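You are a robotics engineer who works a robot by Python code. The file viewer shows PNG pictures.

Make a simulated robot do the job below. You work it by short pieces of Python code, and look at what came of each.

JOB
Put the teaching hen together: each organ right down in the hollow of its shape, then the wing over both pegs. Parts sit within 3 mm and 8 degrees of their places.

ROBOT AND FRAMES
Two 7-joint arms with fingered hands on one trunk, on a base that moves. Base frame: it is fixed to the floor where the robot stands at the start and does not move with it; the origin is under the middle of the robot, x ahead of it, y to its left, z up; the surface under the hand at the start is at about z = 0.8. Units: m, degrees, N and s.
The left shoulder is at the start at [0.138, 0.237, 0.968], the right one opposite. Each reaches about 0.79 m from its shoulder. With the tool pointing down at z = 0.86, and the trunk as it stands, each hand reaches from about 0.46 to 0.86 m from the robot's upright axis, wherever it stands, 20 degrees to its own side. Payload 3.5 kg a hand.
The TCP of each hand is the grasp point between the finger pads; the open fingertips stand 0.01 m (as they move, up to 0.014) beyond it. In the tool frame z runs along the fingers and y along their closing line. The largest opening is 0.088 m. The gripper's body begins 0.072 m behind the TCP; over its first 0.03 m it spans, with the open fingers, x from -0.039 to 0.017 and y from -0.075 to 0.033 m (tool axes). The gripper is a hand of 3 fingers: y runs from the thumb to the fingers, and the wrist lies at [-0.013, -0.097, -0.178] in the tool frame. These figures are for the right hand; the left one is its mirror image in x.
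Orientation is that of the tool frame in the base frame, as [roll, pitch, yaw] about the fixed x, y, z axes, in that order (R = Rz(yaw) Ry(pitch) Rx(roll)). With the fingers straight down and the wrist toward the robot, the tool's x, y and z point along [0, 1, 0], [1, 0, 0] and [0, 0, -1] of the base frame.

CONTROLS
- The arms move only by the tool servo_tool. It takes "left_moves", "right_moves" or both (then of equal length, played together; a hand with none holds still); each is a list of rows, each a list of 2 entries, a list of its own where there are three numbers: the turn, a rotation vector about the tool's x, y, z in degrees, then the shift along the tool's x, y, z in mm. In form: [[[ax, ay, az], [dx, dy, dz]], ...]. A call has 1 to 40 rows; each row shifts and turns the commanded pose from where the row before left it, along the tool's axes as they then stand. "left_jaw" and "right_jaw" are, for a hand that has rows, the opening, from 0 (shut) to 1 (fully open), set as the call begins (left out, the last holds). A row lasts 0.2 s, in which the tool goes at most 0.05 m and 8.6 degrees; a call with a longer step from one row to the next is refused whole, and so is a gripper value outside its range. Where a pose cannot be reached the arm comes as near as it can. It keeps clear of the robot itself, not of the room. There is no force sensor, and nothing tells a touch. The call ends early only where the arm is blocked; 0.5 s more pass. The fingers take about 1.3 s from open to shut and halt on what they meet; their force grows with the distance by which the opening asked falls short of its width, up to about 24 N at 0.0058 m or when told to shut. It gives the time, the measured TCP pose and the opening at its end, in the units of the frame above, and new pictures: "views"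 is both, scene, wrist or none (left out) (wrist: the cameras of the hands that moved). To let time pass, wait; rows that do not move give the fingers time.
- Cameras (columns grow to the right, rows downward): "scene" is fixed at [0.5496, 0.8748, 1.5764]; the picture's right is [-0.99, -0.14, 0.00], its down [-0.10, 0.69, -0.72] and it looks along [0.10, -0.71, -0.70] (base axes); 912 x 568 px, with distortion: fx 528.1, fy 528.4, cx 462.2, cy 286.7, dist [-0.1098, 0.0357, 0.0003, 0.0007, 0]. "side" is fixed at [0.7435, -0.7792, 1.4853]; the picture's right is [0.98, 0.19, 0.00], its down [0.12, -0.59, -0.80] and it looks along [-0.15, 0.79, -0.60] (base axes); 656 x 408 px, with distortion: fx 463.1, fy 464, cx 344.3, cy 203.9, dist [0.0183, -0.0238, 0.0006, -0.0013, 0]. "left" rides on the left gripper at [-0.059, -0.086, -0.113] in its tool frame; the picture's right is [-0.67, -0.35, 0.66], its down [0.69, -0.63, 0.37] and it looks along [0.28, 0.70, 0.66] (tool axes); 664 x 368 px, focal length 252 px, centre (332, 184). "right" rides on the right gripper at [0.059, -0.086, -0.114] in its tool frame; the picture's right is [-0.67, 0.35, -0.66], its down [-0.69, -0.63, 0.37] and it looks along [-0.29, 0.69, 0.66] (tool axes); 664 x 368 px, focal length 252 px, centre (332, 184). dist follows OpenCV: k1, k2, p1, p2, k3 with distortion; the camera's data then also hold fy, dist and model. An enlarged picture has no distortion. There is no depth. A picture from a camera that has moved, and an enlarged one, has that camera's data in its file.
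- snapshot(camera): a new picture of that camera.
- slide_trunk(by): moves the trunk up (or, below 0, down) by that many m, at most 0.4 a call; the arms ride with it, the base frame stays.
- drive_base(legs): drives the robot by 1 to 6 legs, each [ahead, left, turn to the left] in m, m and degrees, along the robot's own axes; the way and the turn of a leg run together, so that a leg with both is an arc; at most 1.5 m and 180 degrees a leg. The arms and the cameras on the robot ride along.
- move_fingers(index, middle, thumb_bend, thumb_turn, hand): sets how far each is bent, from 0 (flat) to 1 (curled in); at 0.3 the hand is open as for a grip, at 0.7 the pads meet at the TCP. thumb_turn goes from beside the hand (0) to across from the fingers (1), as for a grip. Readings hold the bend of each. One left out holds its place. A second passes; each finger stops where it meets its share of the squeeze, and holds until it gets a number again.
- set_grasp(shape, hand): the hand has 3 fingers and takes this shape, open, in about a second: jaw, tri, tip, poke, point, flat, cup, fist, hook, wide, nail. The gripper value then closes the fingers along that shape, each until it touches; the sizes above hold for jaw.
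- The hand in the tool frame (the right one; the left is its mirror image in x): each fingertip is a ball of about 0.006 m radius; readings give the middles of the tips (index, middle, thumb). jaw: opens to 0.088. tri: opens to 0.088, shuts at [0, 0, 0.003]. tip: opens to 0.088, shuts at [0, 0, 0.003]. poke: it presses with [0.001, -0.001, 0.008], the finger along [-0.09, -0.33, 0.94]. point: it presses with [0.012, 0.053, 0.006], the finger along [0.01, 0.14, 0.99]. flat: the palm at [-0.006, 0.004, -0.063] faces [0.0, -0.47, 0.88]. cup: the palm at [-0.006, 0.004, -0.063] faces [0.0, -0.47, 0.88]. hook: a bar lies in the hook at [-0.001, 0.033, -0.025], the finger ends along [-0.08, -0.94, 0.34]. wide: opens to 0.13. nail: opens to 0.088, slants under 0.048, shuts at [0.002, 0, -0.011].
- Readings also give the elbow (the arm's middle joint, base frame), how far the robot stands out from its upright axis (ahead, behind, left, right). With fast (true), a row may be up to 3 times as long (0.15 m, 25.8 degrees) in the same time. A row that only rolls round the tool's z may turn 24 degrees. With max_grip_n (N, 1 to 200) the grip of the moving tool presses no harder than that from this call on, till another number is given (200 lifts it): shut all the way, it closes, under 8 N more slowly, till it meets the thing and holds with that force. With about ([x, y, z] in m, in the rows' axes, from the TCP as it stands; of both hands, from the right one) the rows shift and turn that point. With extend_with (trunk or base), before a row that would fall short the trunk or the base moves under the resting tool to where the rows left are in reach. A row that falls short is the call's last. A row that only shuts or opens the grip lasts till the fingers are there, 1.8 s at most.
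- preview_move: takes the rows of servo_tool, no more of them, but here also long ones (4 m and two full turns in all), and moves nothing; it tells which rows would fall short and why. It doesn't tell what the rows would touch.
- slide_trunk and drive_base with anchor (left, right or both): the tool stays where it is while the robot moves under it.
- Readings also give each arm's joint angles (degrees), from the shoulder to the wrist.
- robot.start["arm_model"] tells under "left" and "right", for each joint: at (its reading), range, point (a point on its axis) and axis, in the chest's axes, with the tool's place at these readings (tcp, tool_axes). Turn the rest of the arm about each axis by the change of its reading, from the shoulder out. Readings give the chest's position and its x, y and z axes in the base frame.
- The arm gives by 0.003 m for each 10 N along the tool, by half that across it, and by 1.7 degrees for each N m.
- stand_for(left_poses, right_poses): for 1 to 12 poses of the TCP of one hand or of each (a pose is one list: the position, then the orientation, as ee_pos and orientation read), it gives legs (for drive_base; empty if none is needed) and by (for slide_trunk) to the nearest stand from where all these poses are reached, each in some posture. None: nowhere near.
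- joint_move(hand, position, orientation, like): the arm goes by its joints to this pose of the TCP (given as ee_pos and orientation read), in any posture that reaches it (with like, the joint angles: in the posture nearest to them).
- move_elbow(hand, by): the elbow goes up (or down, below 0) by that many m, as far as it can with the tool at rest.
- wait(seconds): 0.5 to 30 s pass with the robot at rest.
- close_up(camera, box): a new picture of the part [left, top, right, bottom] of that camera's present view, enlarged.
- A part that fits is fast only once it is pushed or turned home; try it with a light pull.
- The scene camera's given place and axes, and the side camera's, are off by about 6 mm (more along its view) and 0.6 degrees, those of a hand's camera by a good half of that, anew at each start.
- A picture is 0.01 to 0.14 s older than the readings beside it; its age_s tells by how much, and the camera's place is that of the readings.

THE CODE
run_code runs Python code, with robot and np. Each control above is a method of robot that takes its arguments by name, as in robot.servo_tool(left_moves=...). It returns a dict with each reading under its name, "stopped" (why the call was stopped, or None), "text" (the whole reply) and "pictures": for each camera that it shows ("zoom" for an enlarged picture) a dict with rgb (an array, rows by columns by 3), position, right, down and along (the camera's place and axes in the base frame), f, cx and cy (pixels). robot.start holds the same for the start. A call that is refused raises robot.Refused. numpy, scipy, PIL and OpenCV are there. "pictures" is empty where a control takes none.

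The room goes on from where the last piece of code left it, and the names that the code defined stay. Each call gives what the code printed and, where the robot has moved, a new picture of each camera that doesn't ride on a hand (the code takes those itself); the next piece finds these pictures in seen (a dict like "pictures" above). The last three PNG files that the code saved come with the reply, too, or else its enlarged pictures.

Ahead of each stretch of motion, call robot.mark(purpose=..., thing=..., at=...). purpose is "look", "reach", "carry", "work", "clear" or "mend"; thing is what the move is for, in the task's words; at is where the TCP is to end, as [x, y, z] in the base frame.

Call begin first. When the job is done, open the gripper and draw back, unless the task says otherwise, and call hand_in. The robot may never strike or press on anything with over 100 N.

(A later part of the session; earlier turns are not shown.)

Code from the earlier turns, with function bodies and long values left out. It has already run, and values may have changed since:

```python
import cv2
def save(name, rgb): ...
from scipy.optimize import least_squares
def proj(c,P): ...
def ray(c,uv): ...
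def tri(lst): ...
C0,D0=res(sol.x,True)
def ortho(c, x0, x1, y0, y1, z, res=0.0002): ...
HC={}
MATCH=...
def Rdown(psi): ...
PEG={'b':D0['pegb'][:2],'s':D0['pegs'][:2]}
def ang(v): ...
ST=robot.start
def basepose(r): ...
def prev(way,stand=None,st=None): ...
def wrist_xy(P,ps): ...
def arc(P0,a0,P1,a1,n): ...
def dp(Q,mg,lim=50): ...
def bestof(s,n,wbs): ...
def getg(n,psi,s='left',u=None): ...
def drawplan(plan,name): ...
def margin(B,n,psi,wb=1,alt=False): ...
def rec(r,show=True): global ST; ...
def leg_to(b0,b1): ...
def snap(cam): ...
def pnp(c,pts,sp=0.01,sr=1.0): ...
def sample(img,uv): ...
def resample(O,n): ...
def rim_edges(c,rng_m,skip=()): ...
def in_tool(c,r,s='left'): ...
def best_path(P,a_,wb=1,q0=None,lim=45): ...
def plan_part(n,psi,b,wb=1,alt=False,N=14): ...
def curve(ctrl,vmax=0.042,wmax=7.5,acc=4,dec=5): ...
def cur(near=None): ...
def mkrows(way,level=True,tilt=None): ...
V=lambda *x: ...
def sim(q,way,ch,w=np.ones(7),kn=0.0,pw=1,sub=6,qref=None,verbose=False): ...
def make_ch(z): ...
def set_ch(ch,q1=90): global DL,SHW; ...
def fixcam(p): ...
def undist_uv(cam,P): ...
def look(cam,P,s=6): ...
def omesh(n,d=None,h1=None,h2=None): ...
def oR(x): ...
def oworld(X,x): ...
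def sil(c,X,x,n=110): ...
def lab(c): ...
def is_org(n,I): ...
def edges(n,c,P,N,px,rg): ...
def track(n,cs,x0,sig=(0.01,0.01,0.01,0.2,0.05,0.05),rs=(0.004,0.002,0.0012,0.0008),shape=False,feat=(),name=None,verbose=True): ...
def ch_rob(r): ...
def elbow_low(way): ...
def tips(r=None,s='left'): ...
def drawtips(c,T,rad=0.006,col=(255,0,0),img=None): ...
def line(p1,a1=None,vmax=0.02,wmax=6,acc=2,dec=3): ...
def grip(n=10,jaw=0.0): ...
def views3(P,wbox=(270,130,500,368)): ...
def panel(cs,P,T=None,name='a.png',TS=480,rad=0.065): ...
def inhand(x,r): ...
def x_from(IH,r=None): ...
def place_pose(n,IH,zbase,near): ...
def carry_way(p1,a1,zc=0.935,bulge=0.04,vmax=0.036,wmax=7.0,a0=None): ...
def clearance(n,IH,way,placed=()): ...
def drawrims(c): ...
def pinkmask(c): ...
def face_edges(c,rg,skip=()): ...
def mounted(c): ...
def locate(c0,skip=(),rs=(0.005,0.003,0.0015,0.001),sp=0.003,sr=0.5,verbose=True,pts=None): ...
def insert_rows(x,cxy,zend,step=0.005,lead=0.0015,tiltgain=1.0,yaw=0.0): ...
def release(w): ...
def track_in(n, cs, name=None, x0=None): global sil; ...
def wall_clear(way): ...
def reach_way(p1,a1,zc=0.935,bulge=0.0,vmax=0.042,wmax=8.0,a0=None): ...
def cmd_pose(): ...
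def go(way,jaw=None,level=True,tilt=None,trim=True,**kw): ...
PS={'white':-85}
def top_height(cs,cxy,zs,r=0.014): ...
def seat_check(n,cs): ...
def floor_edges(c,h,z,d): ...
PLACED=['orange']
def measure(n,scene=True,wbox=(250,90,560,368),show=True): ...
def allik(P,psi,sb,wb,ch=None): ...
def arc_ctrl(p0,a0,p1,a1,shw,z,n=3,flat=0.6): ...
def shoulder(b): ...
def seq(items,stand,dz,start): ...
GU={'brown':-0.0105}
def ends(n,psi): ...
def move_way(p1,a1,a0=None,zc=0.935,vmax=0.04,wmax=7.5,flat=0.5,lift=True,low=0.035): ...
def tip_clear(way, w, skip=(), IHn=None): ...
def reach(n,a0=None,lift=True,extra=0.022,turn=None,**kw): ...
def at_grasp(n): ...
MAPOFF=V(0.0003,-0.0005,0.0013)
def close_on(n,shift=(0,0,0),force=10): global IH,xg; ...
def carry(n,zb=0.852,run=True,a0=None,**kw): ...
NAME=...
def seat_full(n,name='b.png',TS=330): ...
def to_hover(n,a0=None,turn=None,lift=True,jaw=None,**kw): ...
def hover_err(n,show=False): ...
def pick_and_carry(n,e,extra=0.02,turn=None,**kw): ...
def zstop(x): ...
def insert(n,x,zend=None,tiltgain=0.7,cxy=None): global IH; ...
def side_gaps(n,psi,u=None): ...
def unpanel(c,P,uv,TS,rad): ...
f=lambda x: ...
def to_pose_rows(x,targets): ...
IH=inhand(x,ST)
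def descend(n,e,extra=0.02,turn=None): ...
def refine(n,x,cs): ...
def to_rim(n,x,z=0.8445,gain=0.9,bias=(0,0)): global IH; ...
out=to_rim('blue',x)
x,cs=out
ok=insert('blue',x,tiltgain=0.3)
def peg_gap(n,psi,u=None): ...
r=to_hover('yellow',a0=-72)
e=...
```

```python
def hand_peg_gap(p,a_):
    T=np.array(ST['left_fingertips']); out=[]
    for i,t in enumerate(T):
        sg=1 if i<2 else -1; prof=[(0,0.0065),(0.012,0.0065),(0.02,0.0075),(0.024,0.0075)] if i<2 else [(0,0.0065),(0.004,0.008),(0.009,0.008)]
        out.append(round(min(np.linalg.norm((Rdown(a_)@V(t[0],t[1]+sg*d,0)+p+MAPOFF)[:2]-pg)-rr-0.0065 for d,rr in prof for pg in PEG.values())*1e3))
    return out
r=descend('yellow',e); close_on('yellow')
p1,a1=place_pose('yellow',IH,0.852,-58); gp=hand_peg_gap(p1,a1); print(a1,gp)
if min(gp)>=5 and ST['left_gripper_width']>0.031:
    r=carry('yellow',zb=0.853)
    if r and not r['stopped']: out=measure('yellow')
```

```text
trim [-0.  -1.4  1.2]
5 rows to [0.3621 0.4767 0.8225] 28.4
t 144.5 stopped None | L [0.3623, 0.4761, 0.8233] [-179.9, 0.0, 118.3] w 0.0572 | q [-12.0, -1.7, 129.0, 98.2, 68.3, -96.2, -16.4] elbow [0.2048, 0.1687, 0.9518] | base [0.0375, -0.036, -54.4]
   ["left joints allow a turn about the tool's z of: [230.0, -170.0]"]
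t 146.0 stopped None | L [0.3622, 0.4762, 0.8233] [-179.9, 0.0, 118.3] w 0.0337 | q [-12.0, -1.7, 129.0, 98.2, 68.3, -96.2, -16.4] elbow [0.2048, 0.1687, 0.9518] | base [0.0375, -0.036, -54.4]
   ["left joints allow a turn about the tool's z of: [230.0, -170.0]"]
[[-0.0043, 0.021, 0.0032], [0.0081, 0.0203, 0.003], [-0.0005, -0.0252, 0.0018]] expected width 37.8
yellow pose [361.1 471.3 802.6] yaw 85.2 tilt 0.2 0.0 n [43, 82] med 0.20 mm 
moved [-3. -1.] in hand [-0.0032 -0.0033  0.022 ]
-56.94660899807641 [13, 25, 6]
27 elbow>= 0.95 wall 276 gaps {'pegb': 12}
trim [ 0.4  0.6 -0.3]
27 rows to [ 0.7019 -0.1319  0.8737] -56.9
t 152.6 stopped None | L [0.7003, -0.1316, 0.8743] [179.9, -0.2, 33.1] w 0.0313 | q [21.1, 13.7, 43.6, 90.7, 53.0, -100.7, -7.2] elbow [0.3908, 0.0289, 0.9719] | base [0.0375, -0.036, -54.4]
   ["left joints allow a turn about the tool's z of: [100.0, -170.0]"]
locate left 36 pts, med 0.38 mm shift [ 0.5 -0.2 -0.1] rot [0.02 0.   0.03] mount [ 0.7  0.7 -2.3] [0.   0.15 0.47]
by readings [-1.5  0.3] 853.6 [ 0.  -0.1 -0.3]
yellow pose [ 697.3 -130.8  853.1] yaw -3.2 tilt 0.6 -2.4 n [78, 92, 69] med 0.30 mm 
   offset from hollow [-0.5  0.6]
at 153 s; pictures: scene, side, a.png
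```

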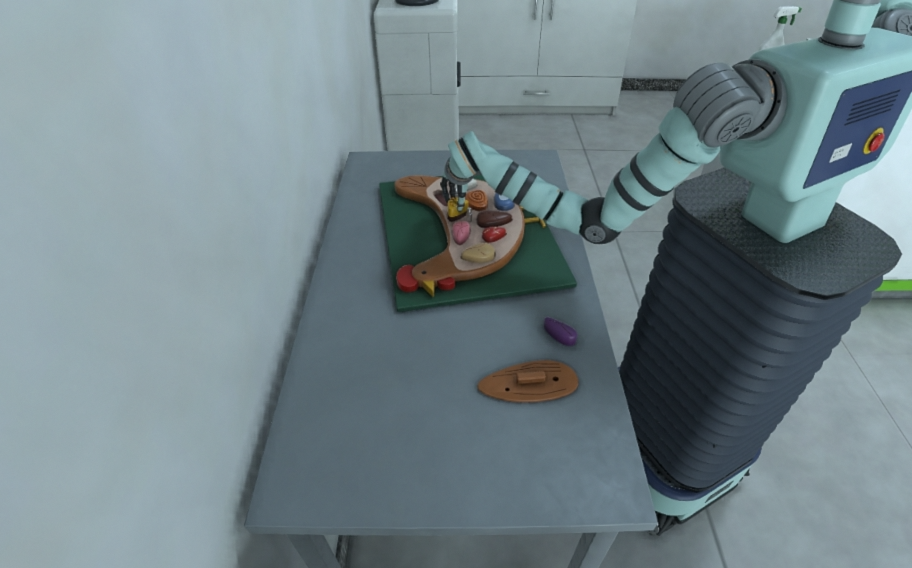

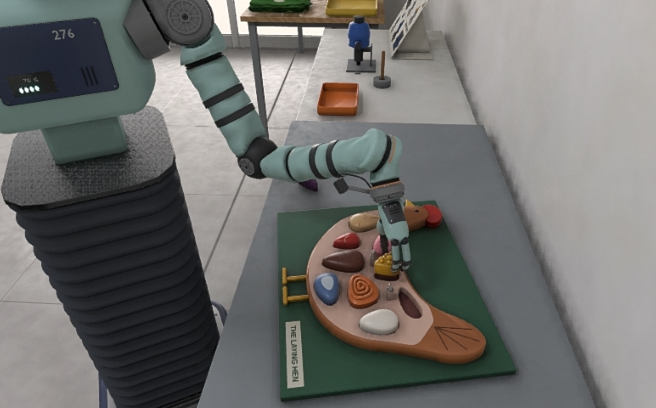

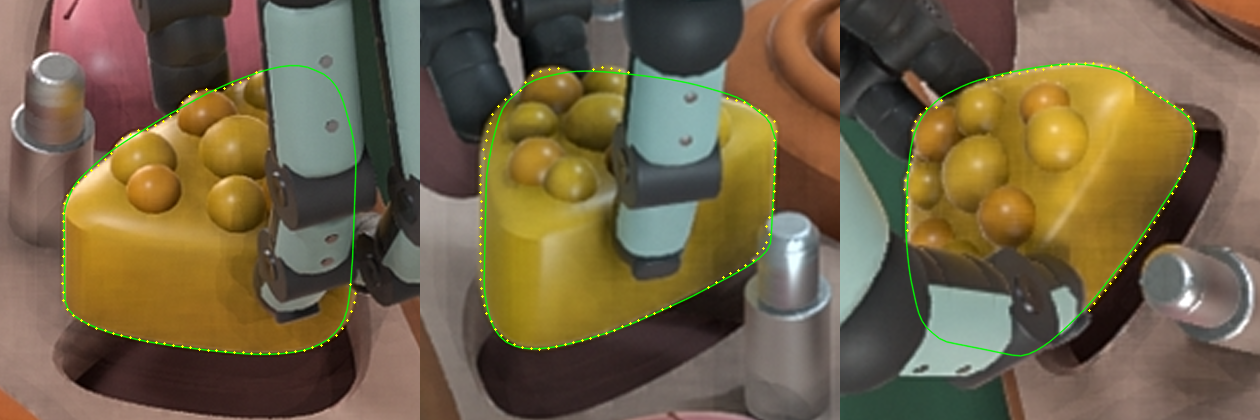

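```python
x,cs=out; x=refine('yellow',x,cs); IH=inhand(x,ST); print(hand_peg_gap(*place_pose('yellow',IH,0.84,-55)))
out=to_rim('yellow',x,gain=0.7)
```

```text
yellow pose [ 697.4 -131.   853.2] yaw -3.4 tilt -0.1 -2.9 n [77, 93, 69] med 0.31 mm 
[14, 29, 4]
t 153.5 stopped None | L [0.7021, -0.1306, 0.8658] [-179.2, 1.4, 36.6] w 0.0313 | q [21.5, 13.5, 44.0, 89.0, 51.2, -99.5, -5.0] elbow [0.3882, 0.0267, 0.9685] | base [0.0375, -0.036, -54.4]
   ["left joints allow a turn about the tool's z of: [90.0, -160.0]"]
locate left 38 pts, med 0.52 mm shift [ 0.3 -1.   0.2] rot [-0.1  -0.03  0.03] mount [ 0.7 -0.2 -2.3] [0.1  0.1  0.41]
by readings [0.7 1.1] 844.8 [ 0.1 -0.1 -1.1]
yellow pose [ 698.  -131.6  845.6] yaw -0.3 tilt 0.1 -1.0 n [80, 88, 63] med 0.24 mm 
   offset from hollow [ 0.3 -0.2]
at 154 s; pictures: scene, side, a.png
```

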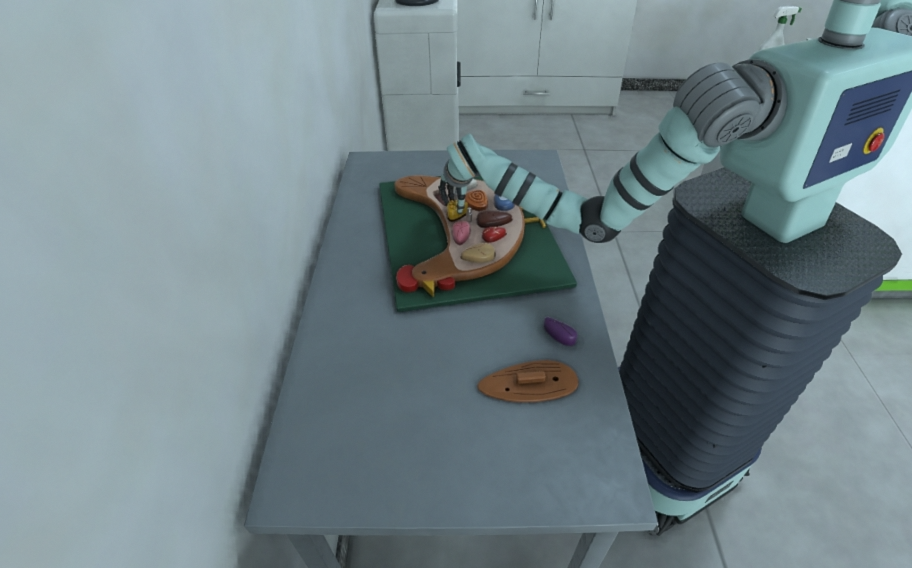

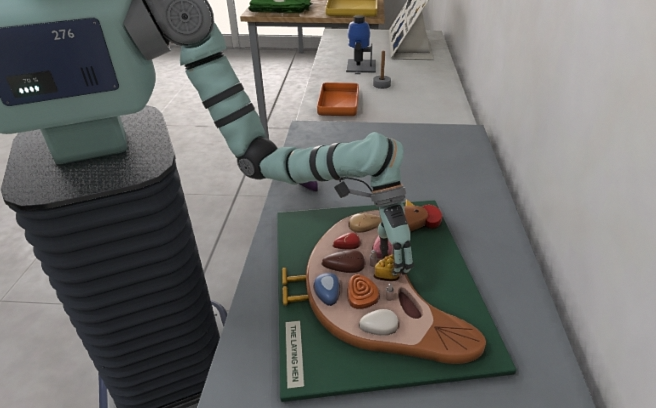

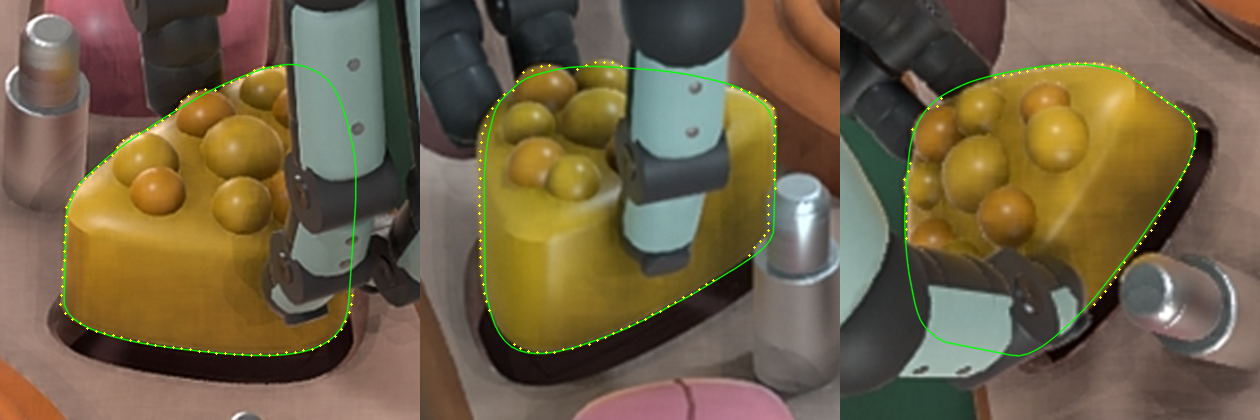

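```python
x,cs=out; ok=insert('yellow',x,tiltgain=0.3); print(ok)
```

```text
t 154.8 stopped None | L [0.7007, -0.1317, 0.8501] [-179.1, 1.9, 36.3] w 0.0313 | q [20.8, 13.5, 43.8, 86.6, 50.7, -96.4, -6.9] elbow [0.3871, 0.0292, 0.9715] | base [0.0376, -0.036, -54.4]
   ["left joints allow a turn about the tool's z of: [80.0, -160.0]"]
aim z 829.7; by readings [-1.3 -1.3] 830.0 [-0.6 -0.2 -0.5] width change 0.0
yellow pose [ 699.2 -131.1  830.6] yaw -1.2 tilt -1.4 -0.8 n [37, 35] med 0.21 mm 
   offset from hollow [1.5 0.3] base z 830.6
True
at 155 s; pictures: scene, side, a.png
```

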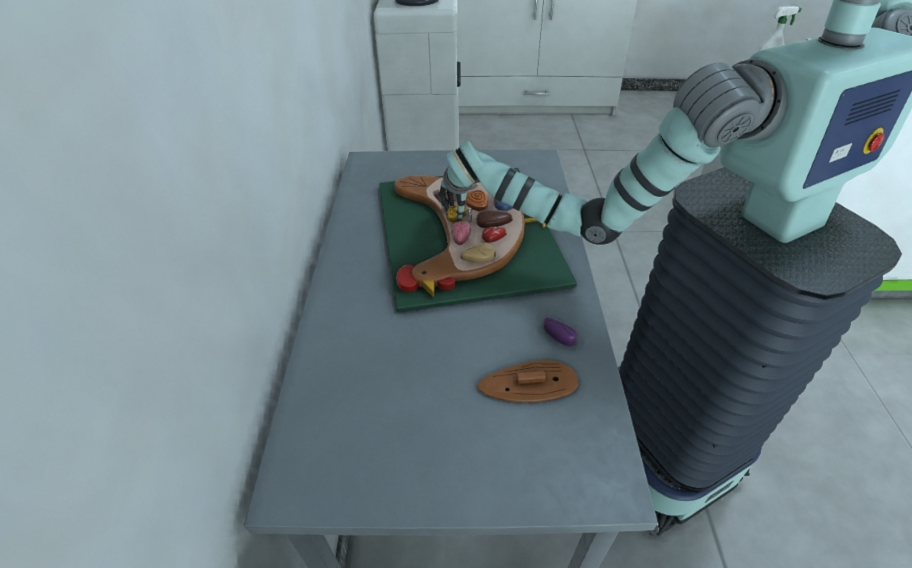

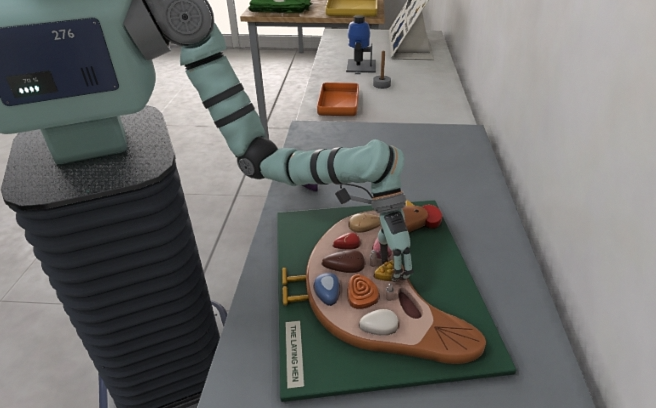

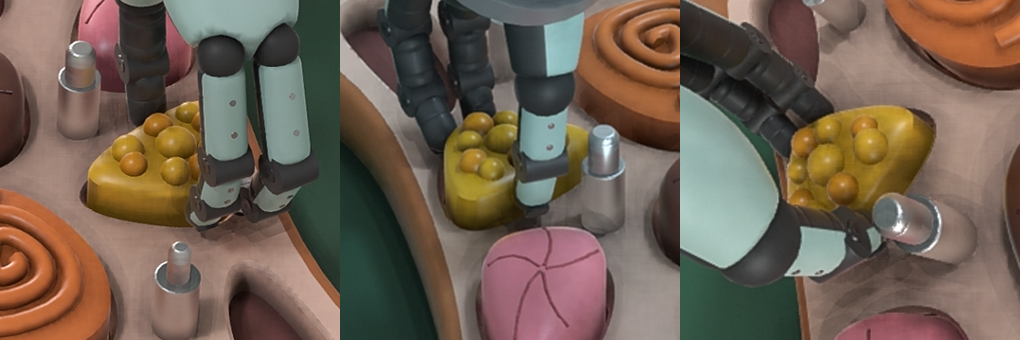

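```python
robot.mark(purpose='clear',thing=NAME['yellow'],at=[0.70,-0.132,0.93])
r=release(0.043); PLACED.append('yellow')
PS['purple']=33; GU['purple']=-0.004
p0,a0=cur(); st=(V(p0[0],p0[1],0.93),a0)
t=prev([st]+seq([('purple',33),('wing',16)],basepose(ST),0,st)); print(t)
if t=='ok':
    r=to_hover('purple',a0=-54)
    if r and not r['stopped']:
        e=hover_err('purple'); H=seat_full('yellow')
```

```text
t 156.0 stopped None | L [0.7017, -0.1312, 0.8504] [-178.9, 1.8, 36.6] w 0.0425 | q [20.9, 13.5, 43.7, 86.4, 50.6, -96.3, -7.0] elbow [0.3863, 0.0291, 0.9692] | base [0.0375, -0.036, -54.4]
   ["left joints allow a turn about the tool's z of: [80.0, -160.0]"]
ok
elbow>= 0.947 wall 276 tips {'pink': 11, 'yellow': 1, 'pegb': 8}
trim [0.8 1.2 1. ]
18 rows to [0.4471 0.1881 0.8567] -121.3
t 160.1 stopped None | L [0.4479, 0.1887, 0.8584] [179.9, 0.1, -31.2] w 0.043 | q [-38.4, 18.9, 50.4, 112.0, 132.2, -137.1, -50.7] elbow [0.2198, 0.2978, 1.0252] | base [0.0375, -0.036, -54.4]
   ["left joints allow a turn about the tool's z of: [150.0, -60.0]"]
purple pose [450.7 186.3 806.4] yaw -153.9 tilt 0.0 -0.0 n [79] med 0.16 mm 
TCP in map = readings + [ 0.1 -1.8 -1.6]
yellow base z by stereo 830.3 (match 0.29)
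yellow pose [ 698.8 -131.7  829.7] yaw 1.0 tilt -5.8 -0.5 n [67, 58] med 0.21 mm 
   offset from hollow [ 1.1 -0.3] base z 829.7
at 160 s; pictures: scene, side, b.png
```

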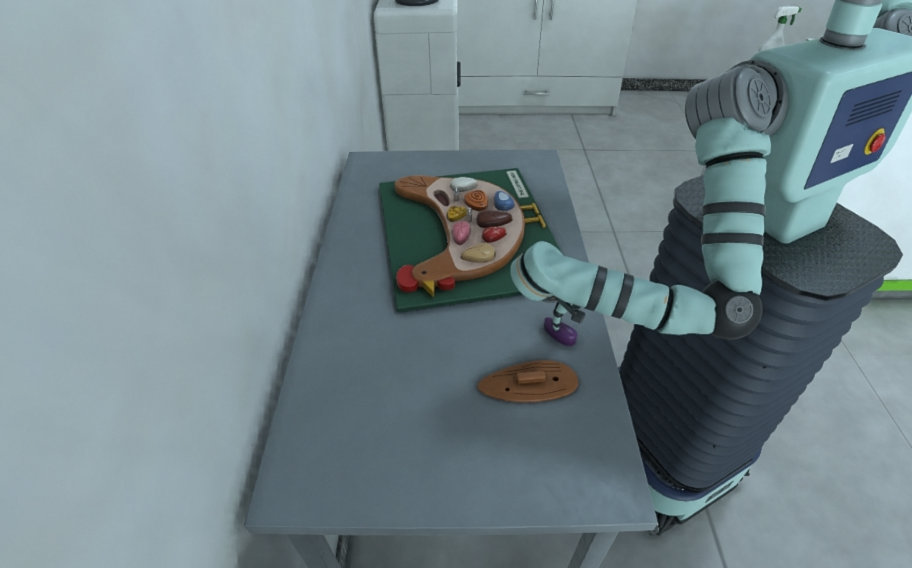

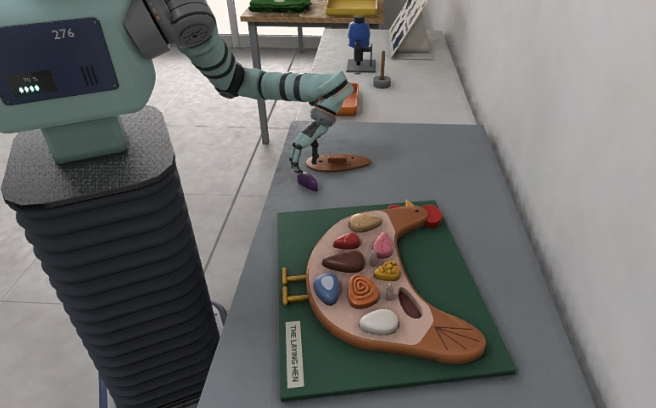

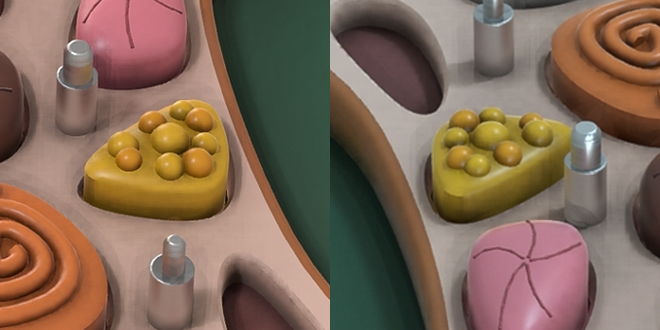

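```python
def board_shift():
    out=[]
    for cam,P,r_ in(('side',D0['tail0']+[0.03,-0.015,0],0.03),('side',D0['eye'],0.018),('scene',D0['eye'],0.018),('side',(D0['lab1']+D0['lab3'])/2,0.03)):
        c=look(cam,P); I=[]
        for cc in(C0[cam],c):
            o=cv2.cvtColor(ortho(cc,P[0]-r_,P[0]+r_,P[1]-r_,P[1]+r_,P[2],0.0002),cv2.COLOR_RGB2GRAY).astype(np.float32); o=cv2.GaussianBlur(o,(0,0),1.5)-cv2.GaussianBlur(o,(0,0),8); I.append(o)
        m=25; S=cv2.matchTemplate(I[1],I[0][m:-m,m:-m],cv2.TM_CCOEFF_NORMED); j,i=np.unravel_index(S.argmax(),S.shape); out.append((cam,round(-(j-m)*0.2,1),round(-(i-m)*0.2,1),round(float(S.max()),2)))
    return out
print(board_shift()); save('a.png',np.zeros((8,8,3)))
```

```text
[('side', np.float64(0.0), np.float64(0.0), 0.99), ('side', np.float64(0.0), np.float64(0.0), 0.97), ('scene', np.float64(0.0), np.float64(0.0), 0.98), ('side', np.float64(0.0), np.float64(0.0), 1.0)]
at 160 s; pictures: a.png
```

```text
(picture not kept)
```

```python
out=pick_and_carry('purple',e*0.6)
```

```text
trim [0.3 0.3 1.1]
5 rows to [0.4471 0.1884 0.8229] -121.3
t 161.5 stopped None | L [0.446, 0.1885, 0.8227] [179.8, 0.1, -31.2] w 0.0467 | q [-35.4, 15.8, 49.5, 107.3, 125.6, -136.1, -56.8] elbow [0.2222, 0.2805, 1.0097] | base [0.0375, -0.036, -54.4]
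   ["left joints allow a turn about the tool's z of: [270.0, -60.0]"]
t 163.4 stopped None | L [0.4461, 0.1886, 0.8229] [179.9, 0.1, -31.2] w 0.0218 | q [-35.4, 15.8, 49.5, 107.3, 125.6, -136.1, -56.8] elbow [0.2222, 0.2805, 1.0097] | base [0.0375, -0.036, -54.4]
   ["left joints allow a turn about the tool's z of: [270.0, -60.0]"]
[[-0.0063, 0.0156, 0.0052], [0.0092, 0.0157, 0.0029], [0.0005, -0.02, 0.0018]] expected width 27.2
purple pose [452.2 186.8 803.5] yaw -155.8 tilt 0.0 -0.3 n [63, 57] med 0.16 mm 
moved [1.7 1.8] in hand [ 0.0057 -0.0019  0.0207]
29 elbow>= 0.945 wall 218 gaps {'pegs': 12}
trim [-0.7 -0.1  0.1]
29 rows to [ 0.7479 -0.2028  0.8714] 34.6
t 169.7 stopped None | L [0.746, -0.2025, 0.871] [180.0, -0.1, 124.3] w 0.0213 | q [41.2, 18.2, 18.3, 58.1, 5.2, -108.2, 108.1] elbow [0.4418, -0.0583, 1.0329] | base [0.0375, -0.036, -54.4]
   ["left joints allow a turn about the tool's z of: [140.0, -30.0]"]
Traceback (most recent call last):
  File "code54", line 13, in measure
    cW=zoom('left',wbox); cs.append(locate(cW,skip=[MATCH[k] for k in PLACED]+[h],sp=0.0015,sr=0.3,rs=(0.004,0.002,0.001)))
                                    ~~~~~~^^^^^^^^^^^^^^^^^^^^^^^^^^^^^^^^^^^^^^^^^^^^^^^^^^^^^^^^^^^^^^^^^^^^^^^^^^^^^^^^
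  File "code46", line 33, in locate
    P,N,E,w=face_edges(adj(c,x),rg,skip); dist=np.linalg.norm(P-c['position'],axis=1); sg=np.hypot(0.00035,dist*0.7/c['f'])/w
            ~~~~~~~~~~^^^^^^^^^^^^^^^^^^
  File "code46", line 18, in face_edges
    P,N=P[use],N[use]; ts=np.linspace(-rg-0.0012,rg+0.0012,91); I=sample(L,proj(c,P[:,None]+N[:,None]*ts[:,None])); w=max(2,int(0.001/(ts[1]-ts[0])))
                                                                  ~~~~~~^^^^^^^^^^^^^^^^^^^^^^^^^^^^^^^^^^^^^^^^^^
  File "code29", line 6, in sample
    def sample(img,uv): return cv2.remap(img,(uv[...,0]-0.5).astype(np.float32),(uv[...,1]-0.5).astype(np.float32),cv2.INTER_LINEAR,borderMode=cv2.BORDER_CONSTANT)
                               ~~~~~~~~~^^^^^^^^^^^^^^^^^^^^^^^^^^^^^^^^^^^^^^^^^^^^^^^^^^^^^^^^^^^^^^^^^^^^^^^^^^^^^^^^^^^^^^^^^^^^^^^^^^^^^^^^^^^^^^^^^^^^^^^^^^^
cv2.error: OpenCV(4.12.0) /io/opencv/modules/imgproc/src/imgwarp.cpp:1703: error: (-215:Assertion failed) !_map1.empty() in function 'remap'
at 170 s; pictures: scene, side, a.png
```

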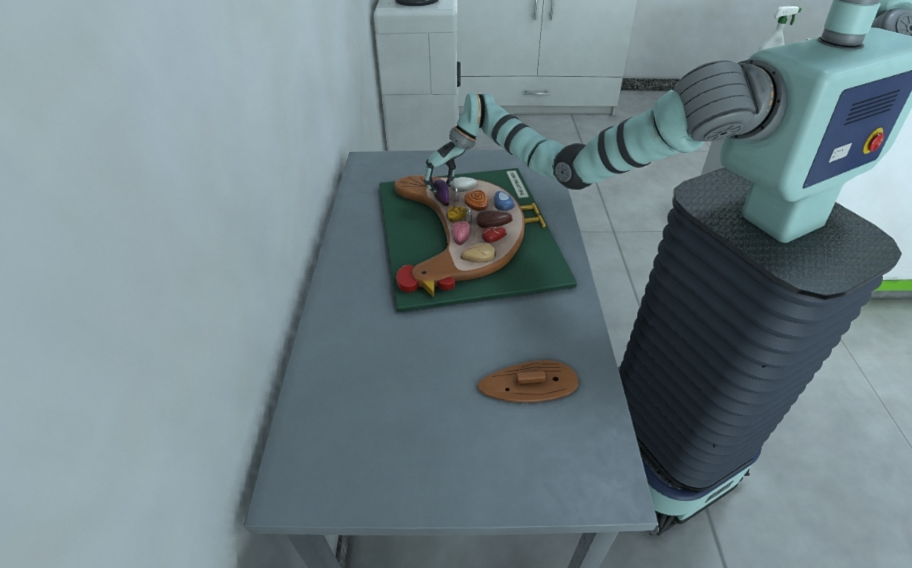

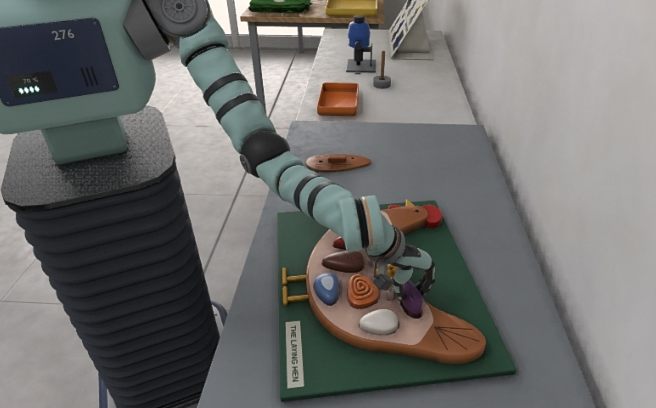

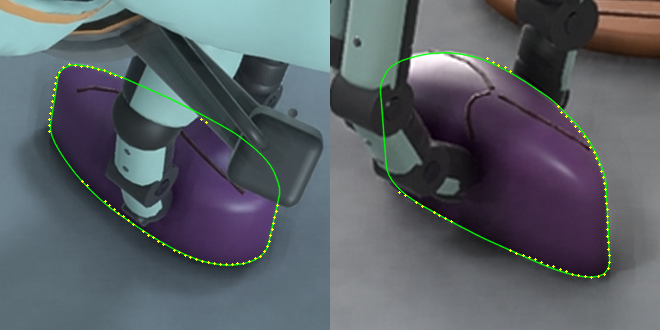

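```python
def measure(n,show=True):
    h=MATCH[n]; P=np.r_[HC[h],0.855]; cs=[look('side',P),look('scene',P)]
    xp=x_from(IH); print('by readings',np.round((xp[:2]-HC[h])*1e3,1),round(xp[2]*1e3,1),np.round(np.degrees(xp[3:]),1))
    x,_=track(n,cs,xp,sig=(0.003,0.003,0.002,0.1,0.05,0.05),name=('a.png',480)); print('   offset from hollow',np.round((x[:2]-HC[h])*1e3,1))
    return x[:6],cs
out=measure('purple')
```

```text
by readings [-1.9  0.3] 851.6 [-0.3  0.1  0.2]
purple pose [ 742.3 -200.3  851.4] yaw -0.1 tilt -2.0 2.3 n [51, 76] med 0.16 mm 
   offset from hollow [-1.1 -0.6]
at 170 s; pictures: a.png
```

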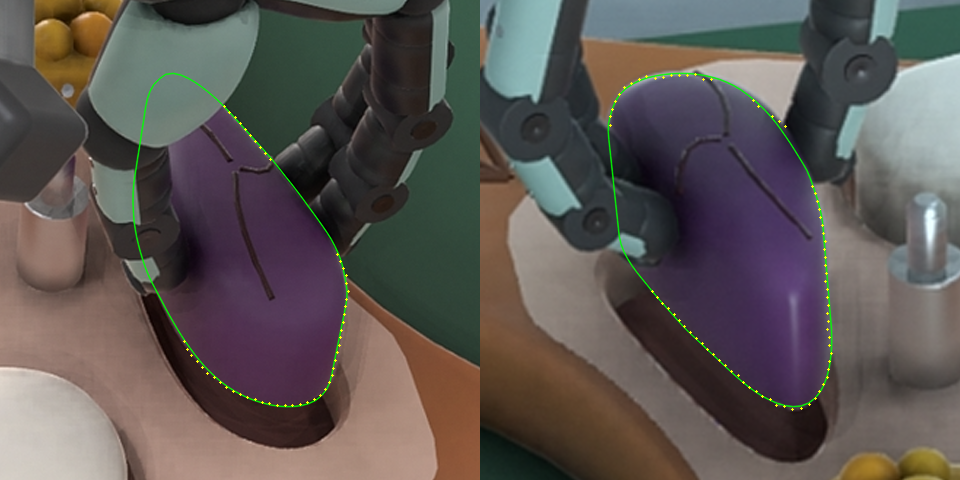

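```python
x,cs=out; IH=inhand(x,ST); print(hand_peg_gap(*place_pose('purple',IH,0.84,33)))
out=to_rim('purple',x,gain=0.7)
```

```text
[44, 36, 16]
t 170.6 stopped None | L [0.746, -0.2025, 0.8636] [177.5, -0.4, 124.8] w 0.0213 | q [41.2, 18.2, 16.6, 56.1, 2.9, -106.7, 109.9] elbow [0.4454, -0.0566, 1.0363] | base [0.0375, -0.036, -54.4]
   ["left joints allow a turn about the tool's z of: [140.0, -20.0]"]
by readings [-0.4 -0. ] 843.9 [ 0.3 -0.4  0.4]
purple pose [ 743.4 -198.7  844.9] yaw 0.2 tilt -0.1 0.8 n [46, 75] med 0.16 mm 
   offset from hollow [-0.  1.]
at 171 s; pictures: scene, side, a.png
```

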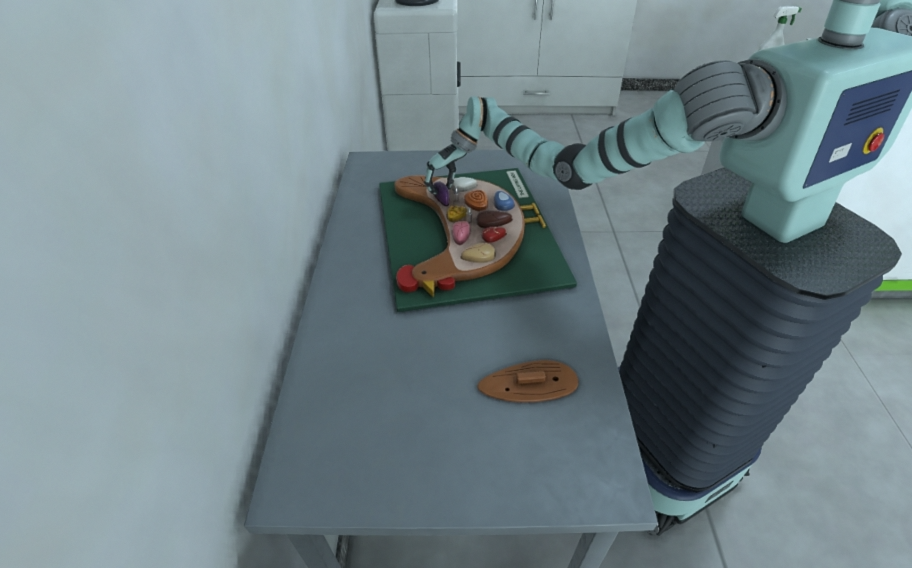

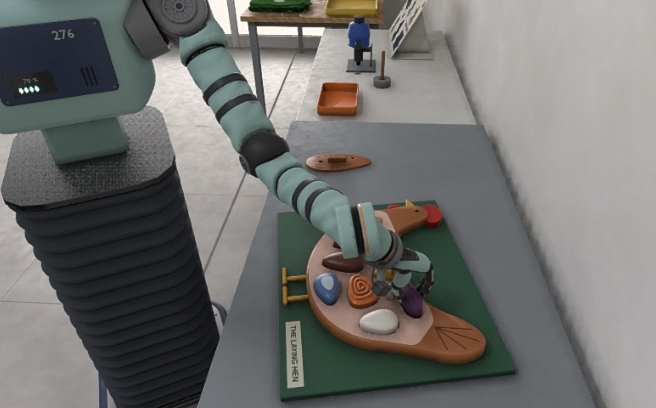

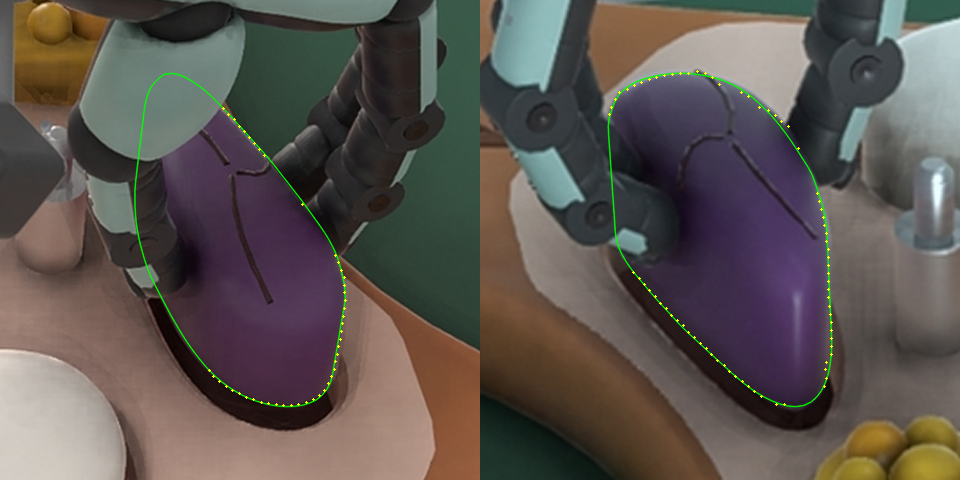

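```python
x,cs=out; ok=insert('purple',x,tiltgain=0.3,cxy=HC['H4']+0.0002*V(0.53,-0.85)); print(ok)
```

```text
t 171.9 stopped None | L [0.7474, -0.2042, 0.8504] [177.2, -0.2, 124.3] w 0.0213 | q [41.1, 18.4, 15.2, 53.4, 1.9, -103.5, 110.4] elbow [0.4454, -0.0566, 1.0363] | base [0.0375, -0.036, -54.4]
   ["left joints allow a turn about the tool's z of: [140.0, -20.0]"]
aim z 831.0; by readings [ 1.5 -0.6] 831.7 [-0.3 -0.1  0.5] width change 0.0
purple pose [ 743.4 -200.8  831.7] yaw 1.0 tilt 0.7 2.2 n [24, 39] med 0.13 mm 
   offset from hollow [ 0.  -1.1] base z 831.7
True
at 172 s; pictures: scene, side, a.png
```

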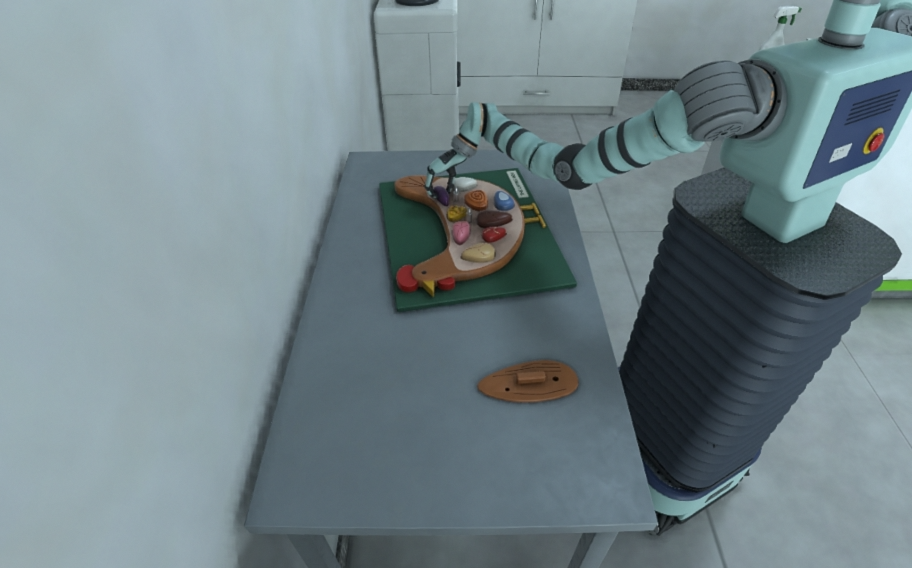

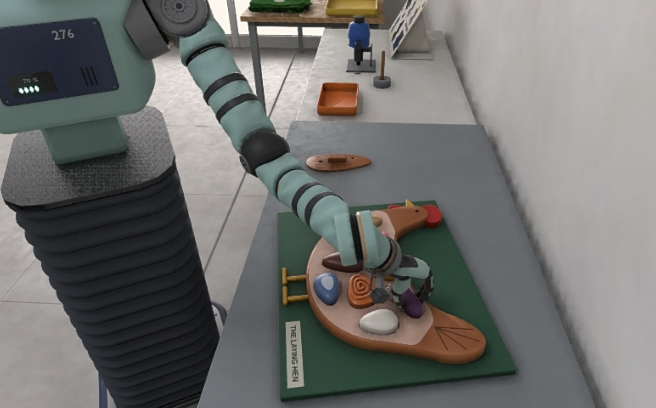

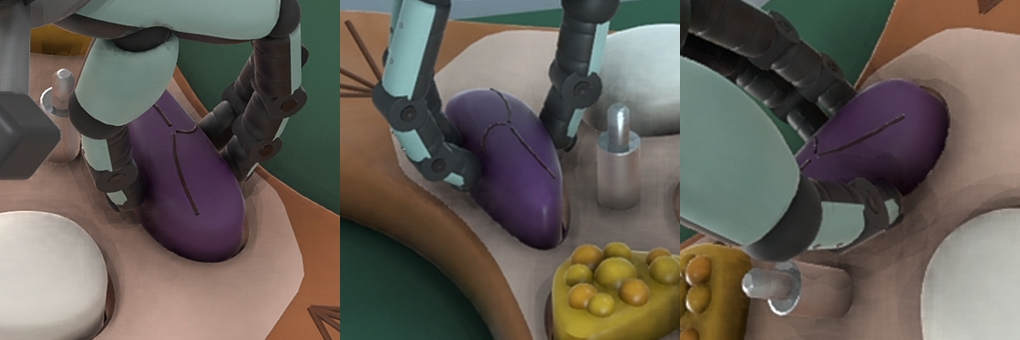

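```python
robot.mark(purpose='clear',thing=NAME['purple'],at=[0.747,-0.204,0.93])
r=release(0.036); PLACED.append('purple')
hs=lambda x,y:(1727+x/1.894,1336+y/1.894); hd=lambda x,y:(400+x/2.941,241+y/2.941); hl=lambda x,y:(679+x/2.551,809+y/2.551)
HCn=tri([(C0['scene'],hs(230,197)),(C0['side'],hd(270,204)),(C0['left'],hl(232,208))]); print('handle top centre',HCn)
Wc=[look('scene',V(0.5,0.305,0.81),4.5),look('side',V(0.5,0.305,0.81),6)]
bx=(0.41,0.61,0.23,0.38)
o1=np.hstack([ortho(c,*bx,0.8092,0.0003) for c in(Wc[0],C0['left'])]); o2=np.hstack([ortho(c,0.465,0.535,0.28,0.33,HCn[2],0.00015) for c in(Wc[0],Wc[1],C0['left'])])
save('a.png',o1); save('b.png',o2)
```

```text
t 173.2 stopped None | L [0.7475, -0.2044, 0.8506] [177.2, -0.2, 124.3] w 0.0358 | q [41.1, 18.4, 15.2, 53.4, 1.9, -103.5, 110.4] elbow [0.4454, -0.0566, 1.0363] | base [0.0375, -0.036, -54.4]
   ["left joints allow a turn about the tool's z of: [140.0, -20.0]"]
handle top centre [0.5034 0.3027 0.8248]
at 173 s; pictures: scene, side, a.png, b.png
```

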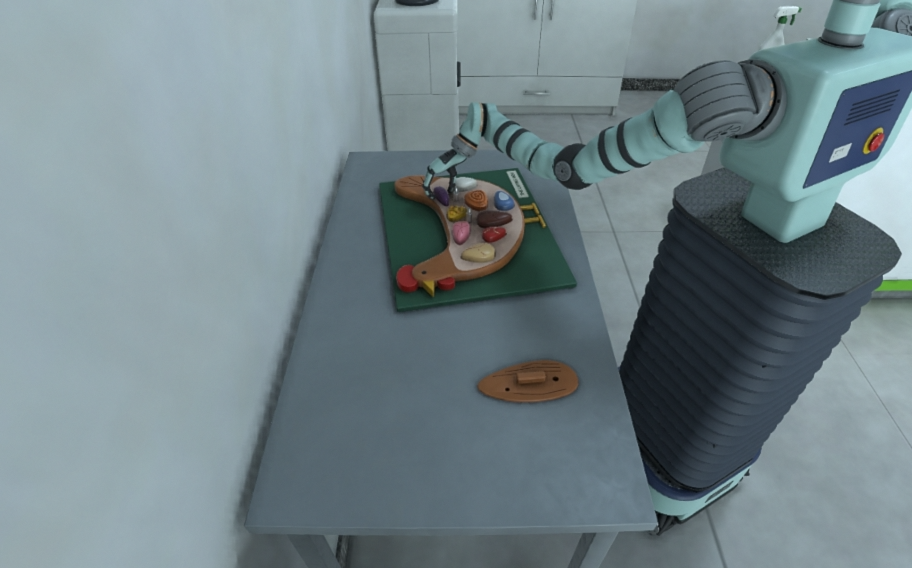

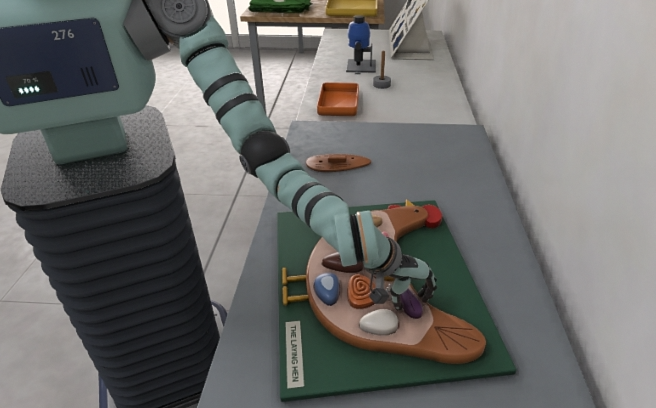

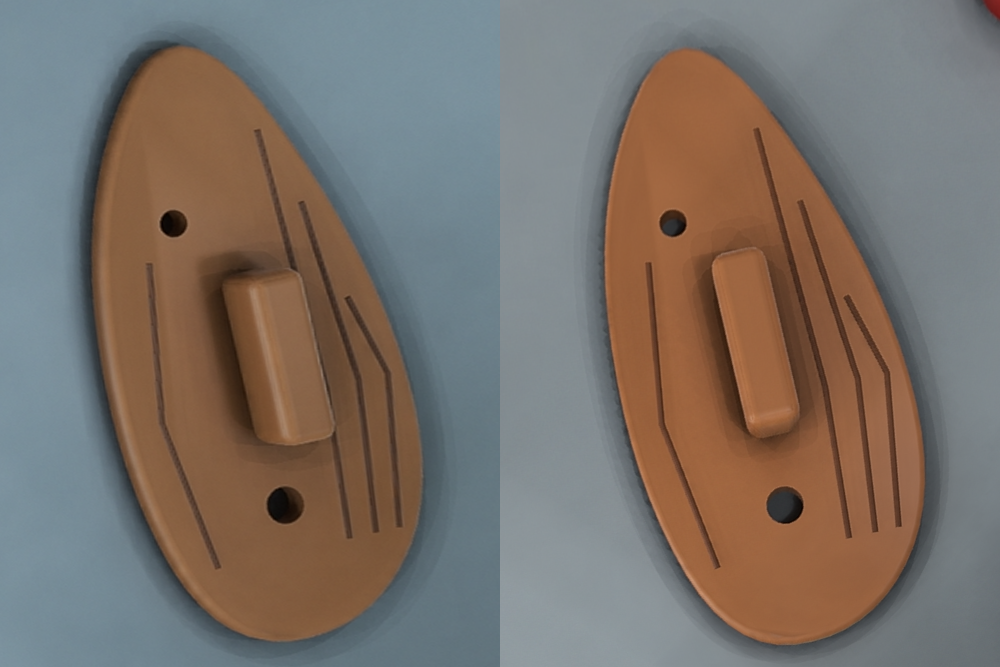

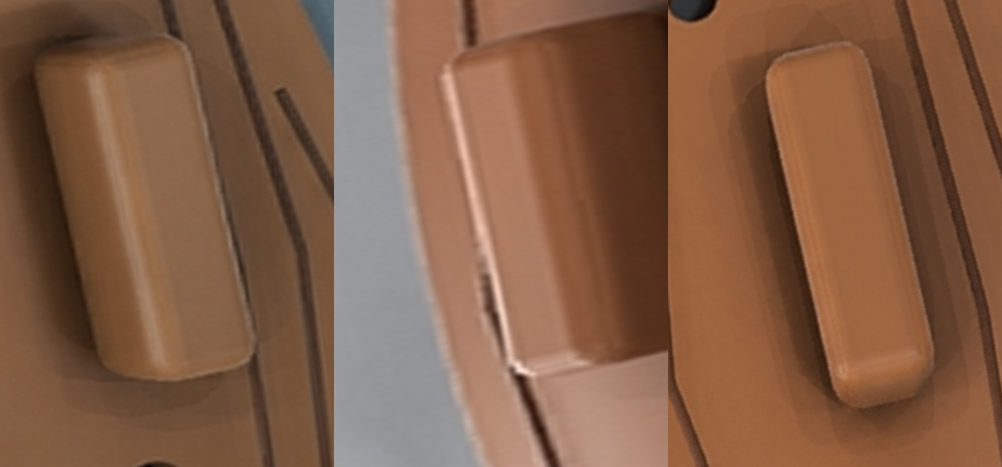

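```python
cv_=lambda o,k:(lambda x,y:(o[0]+(x+0.5)/k,o[1]+(y+0.5)/k))
bs,bd,ss,sd=cv_((1417,415),3.443),cv_((637,844),2.917),cv_((1342,294),3.621),cv_((730,1039),2.727)
for nm,a_,b_ in(('big top',bs(210,82),bd(217,95)),('big shoulder',bs(208,185),bd(213,186)),('small top',ss(208,73),sd(217,102)),('small shoulder',ss(209,176),sd(213,184))):
    print(nm,tri([(C0['scene'],a_),(C0['side'],b_)]))
ZW=0.8092
def hole_fit(c,cxy,r0,z=ZW):
    th=np.linspace(0,2*np.pi,48,endpoint=False); N=np.c_[np.cos(th),np.sin(th)]; ts=np.linspace(r0-0.0018,r0+0.0018,49)
    I=sample(lab(c),proj(c,np.concatenate([cxy+N[:,None]*ts[:,None],np.full((48,49,1),z)],-1))); k=np.gradient(I[...,0]+0.5*I[...,2],axis=1).argmax(1); E=cxy+N*ts[k][:,None]
    s=least_squares(lambda v:(np.linalg.norm(E-v[:2],axis=1)-v[2])*1e3,np.r_[cxy,r0],x_scale=1e-3,loss='cauchy',f_scale=0.15); return s.x
HB=np.array([hole_fit(c,D0['whb'][:2],0.0055) for c in(Wc[0],Wc[1],C0['left'])]); HSm=np.array([hole_fit(c,D0['whs'][:2],0.004) for c in(Wc[0],Wc[1],C0['left'])]); print(np.round(HB*1e3,2),np.round(HSm*1e3,2))
hb,hs_=(HB[0,:2]+HB[2,:2])/2,(HSm[0,:2]+HSm[2,:2])/2; print('holes apart',np.linalg.norm(hb-hs_),'pegs apart',np.linalg.norm(PEG['b']-PEG['s']))
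XW0=np.r_[(hb+hs_)/2,ZW,np.radians(ang(hs_-hb)),0,0]; wl=lambda P: (np.array(P)-XW0[:3])@oR(XW0)
def wpatch(c,x,cen,r,res=0.0002):
    g=np.arange(-r,r+res/2,res); X,Y=np.meshgrid(g+cen[0],g+cen[1]); I=sample(lab(c),proj(c,oworld(np.stack([X,Y,0*X],-1),x)))
    G=np.log(I[...,0]+10); return cv2.GaussianBlur(G,(0,0),1.3)-cv2.GaussianBlur(G,(0,0),7),I
ow=lambda px,py: V(0.61-py*0.0003,0.38-px*0.0003,ZW)
WF=[wl(ow(*p_))[:2] for p_ in((258,130),(301,203),(348,297),(388,373),(399,526),(375,531),(349,537),(358,378),(149,264),(163,425),(217,567),(275,205),(394,450),(366,455),(190,497),(156,345))]
REFC=C0['left']; WREF=[wpatch(REFC,XW0,f_,0.006)[0] for f_ in WF]
def wtrack(cs,x0,sig=(0.004,0.004,0.003,0.06,0.04,0.04),name=('a.png',520),verbose=True):
    x=x0.copy()
    for sr,thr in((0.005,0.6),(0.002,0.65),(0.001,0.7)):
        ob=[]
        for ci,c in enumerate(cs):
            for f_,T in zip(WF,WREF):
                Pw=oworld(np.r_[f_,0],x)
                if (Pw-c['position'])@c['along']<0.03: continue
                I,_=wpatch(c,x,f_,0.006+sr); S=cv2.matchTemplate(I,T,cv2.TM_CCOEFF_NORMED); m=(S.shape[0]-1)/2
                yy,xx=np.mgrid[:S.shape[0],:S.shape[1]]; j,i=np.unravel_index((S-0.04*((xx-m)**2+(yy-m)**2)/m**2).argmax(),S.shape)
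                if S[j,i]<thr or not(1<i<S.shape[1]-2 and 1<j<S.shape[0]-2): continue
                Hs=-np.array([[S[j,i+2]+S[j,i-2]-2*S[j,i],(S[j+2,i+2]+S[j-2,i-2]-S[j+2,i-2]-S[j-2,i+2])/4],[0,S[j+2,i]+S[j-2,i]-2*S[j,i]]]); Hs[1,0]=Hs[0,1]
                ev,E=np.linalg.eigh(Hs); ev=np.clip(ev/ev.max()-0.02,0,1); Wm=(E*np.sqrt(ev)).T
                dx=0.5*(S[j,i-1]-S[j,i+1])/min(S[j,i-1]-2*S[j,i]+S[j,i+1],-1e-6); dy=0.5*(S[j-1,i]-S[j+1,i])/min(S[j-1,i]-2*S[j,i]+S[j+1,i],-1e-6)
                q=f_+(V(i+np.clip(dx,-.5,.5),j+np.clip(dy,-.5,.5))-m)*0.0002; ob.append((ci,f_,ray(c,proj(c,oworld(np.r_[q,0],x))),Wm))
        def fun(x):
            R=oR(x); r=[]
            for ci,f_,d,Wm in ob:
                o=(cs[ci]['position']-x[:3])@R; dd=d@R; r+=list(Wm@((o-dd*o[2]/dd[2])[:2]-f_)/0.00015)
            return np.r_[r,np.repeat((x-x0)/np.array(sig)/3,9)]
        s=least_squares(fun,x,x_scale=[1e-3]*3+[0.02]*3,loss='cauchy',f_scale=max(1.5,sr/0.0008)); x=s.x
    if verbose: print('wing',np.round(x[:3]*1e3,1),np.round(np.degrees(x[3:]),2),'n',[sum(o[0]==i for o in ob) for i in range(len(cs))],'rms %.2f mm'%(np.sqrt(np.mean(s.fun[:2*len(ob)]**2))*0.15))
    if name:
        th=np.linspace(0,2*np.pi,40); tl=[]
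        for ci,c in enumerate(cs):
            im=c['rgb'].copy()
            for h_,rr in((hb,0.0055),(hs_,0.004)):
                O=oworld(wl(np.r_[h_,ZW])+np.c_[np.cos(th),np.sin(th),0*th]*rr,x); cv2.polylines(im,[np.round((proj(c,O)-0.5)*8).astype(np.int32)],True,(0,255,0),1,cv2.LINE_AA,3)
            for o in ob:
                if o[0]==ci: cv2.circle(im,tuple(np.round(proj(c,oworld(np.r_[o[1],0],x))-0.5).astype(int)),2,(0,255,255),-1)
            d=dict(c); d['rgb']=im; tl.append(d)
        panel(tl,x[:3],name=name[0],TS=name[1],rad=0.08)
    return x
x=wtrack(Wc,XW0+[0.001,-0.001,0.001,0.01,0,0],name=None); print(np.round(XW0[:3]*1e3,1),np.degrees(XW0[3]))
GW=V(0.5035,0.3035)-0.001*V(np.cos(0.218),np.sin(0.218)); PW=102.5; ZGW=0.8205
way=move_way(V(*GW,0.852)-MAPOFF,PW,a0=34,low=0.02); print(elbow_low(way),wall_clear(way),tip_clear(way[2:],0.036))
p0,a0=cur(); st=(V(p0[0],p0[1],0.93),a0); print(prev([st]+seq([('wing',18.3)],basepose(ST),0,st)))
robot.mark(purpose='reach',thing='wing',at=[*GW,ZGW])
r=go(way)
H=seat_full('purple')
```

```text
big top [ 0.6648 -0.1128  0.8757]
big shoulder [ 0.6649 -0.1126  0.8619]
small top [ 0.7064 -0.1939  0.8758]
small shoulder [ 0.7065 -0.1935  0.8625]
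[[458.58 294.52   5.48]
 [458.24 294.89   5.44]
 [458.64 294.67   5.55]] [[543.04 328.     3.97]
 [542.84 328.43   3.94]
 [543.17 328.27   4.03]]
holes apart 0.09090686329249256 pegs apart 0.09055985595575942
wing [500.7 311.3 809.4] [21.59  0.01  0.01] n [16, 15] rms 0.10 mm
[500.9 311.4 809.2] 21.652777810434227
0.943 219 {'purple': 2, 'white': 14, 'pegs': 15}
ok
trim [1.4 1.7 0.6]
22 rows to [0.5022 0.3038 0.8507] 102.5
t 178.0 stopped None | L [0.5009, 0.3053, 0.8523] [179.9, -0.2, -167.4] w 0.0358 | q [-0.7, -1.9, 78.5, 118.0, 14.1, -131.9, 115.0] elbow [0.2588, 0.1041, 0.9373] | base [0.0375, -0.036, -54.4]
   ["left joints allow a turn about the tool's z of: [360.0, -110.0]"]
purple base z by stereo 829.9 (match 0.20)
purple pose [ 743.1 -201.1  829.9] yaw 1.1 tilt -0.5 2.8 n [57, 58] med 0.15 mm 
   offset from hollow [-0.3 -1.3] base z 829.9
at 178 s; pictures: scene, side, b.png
```

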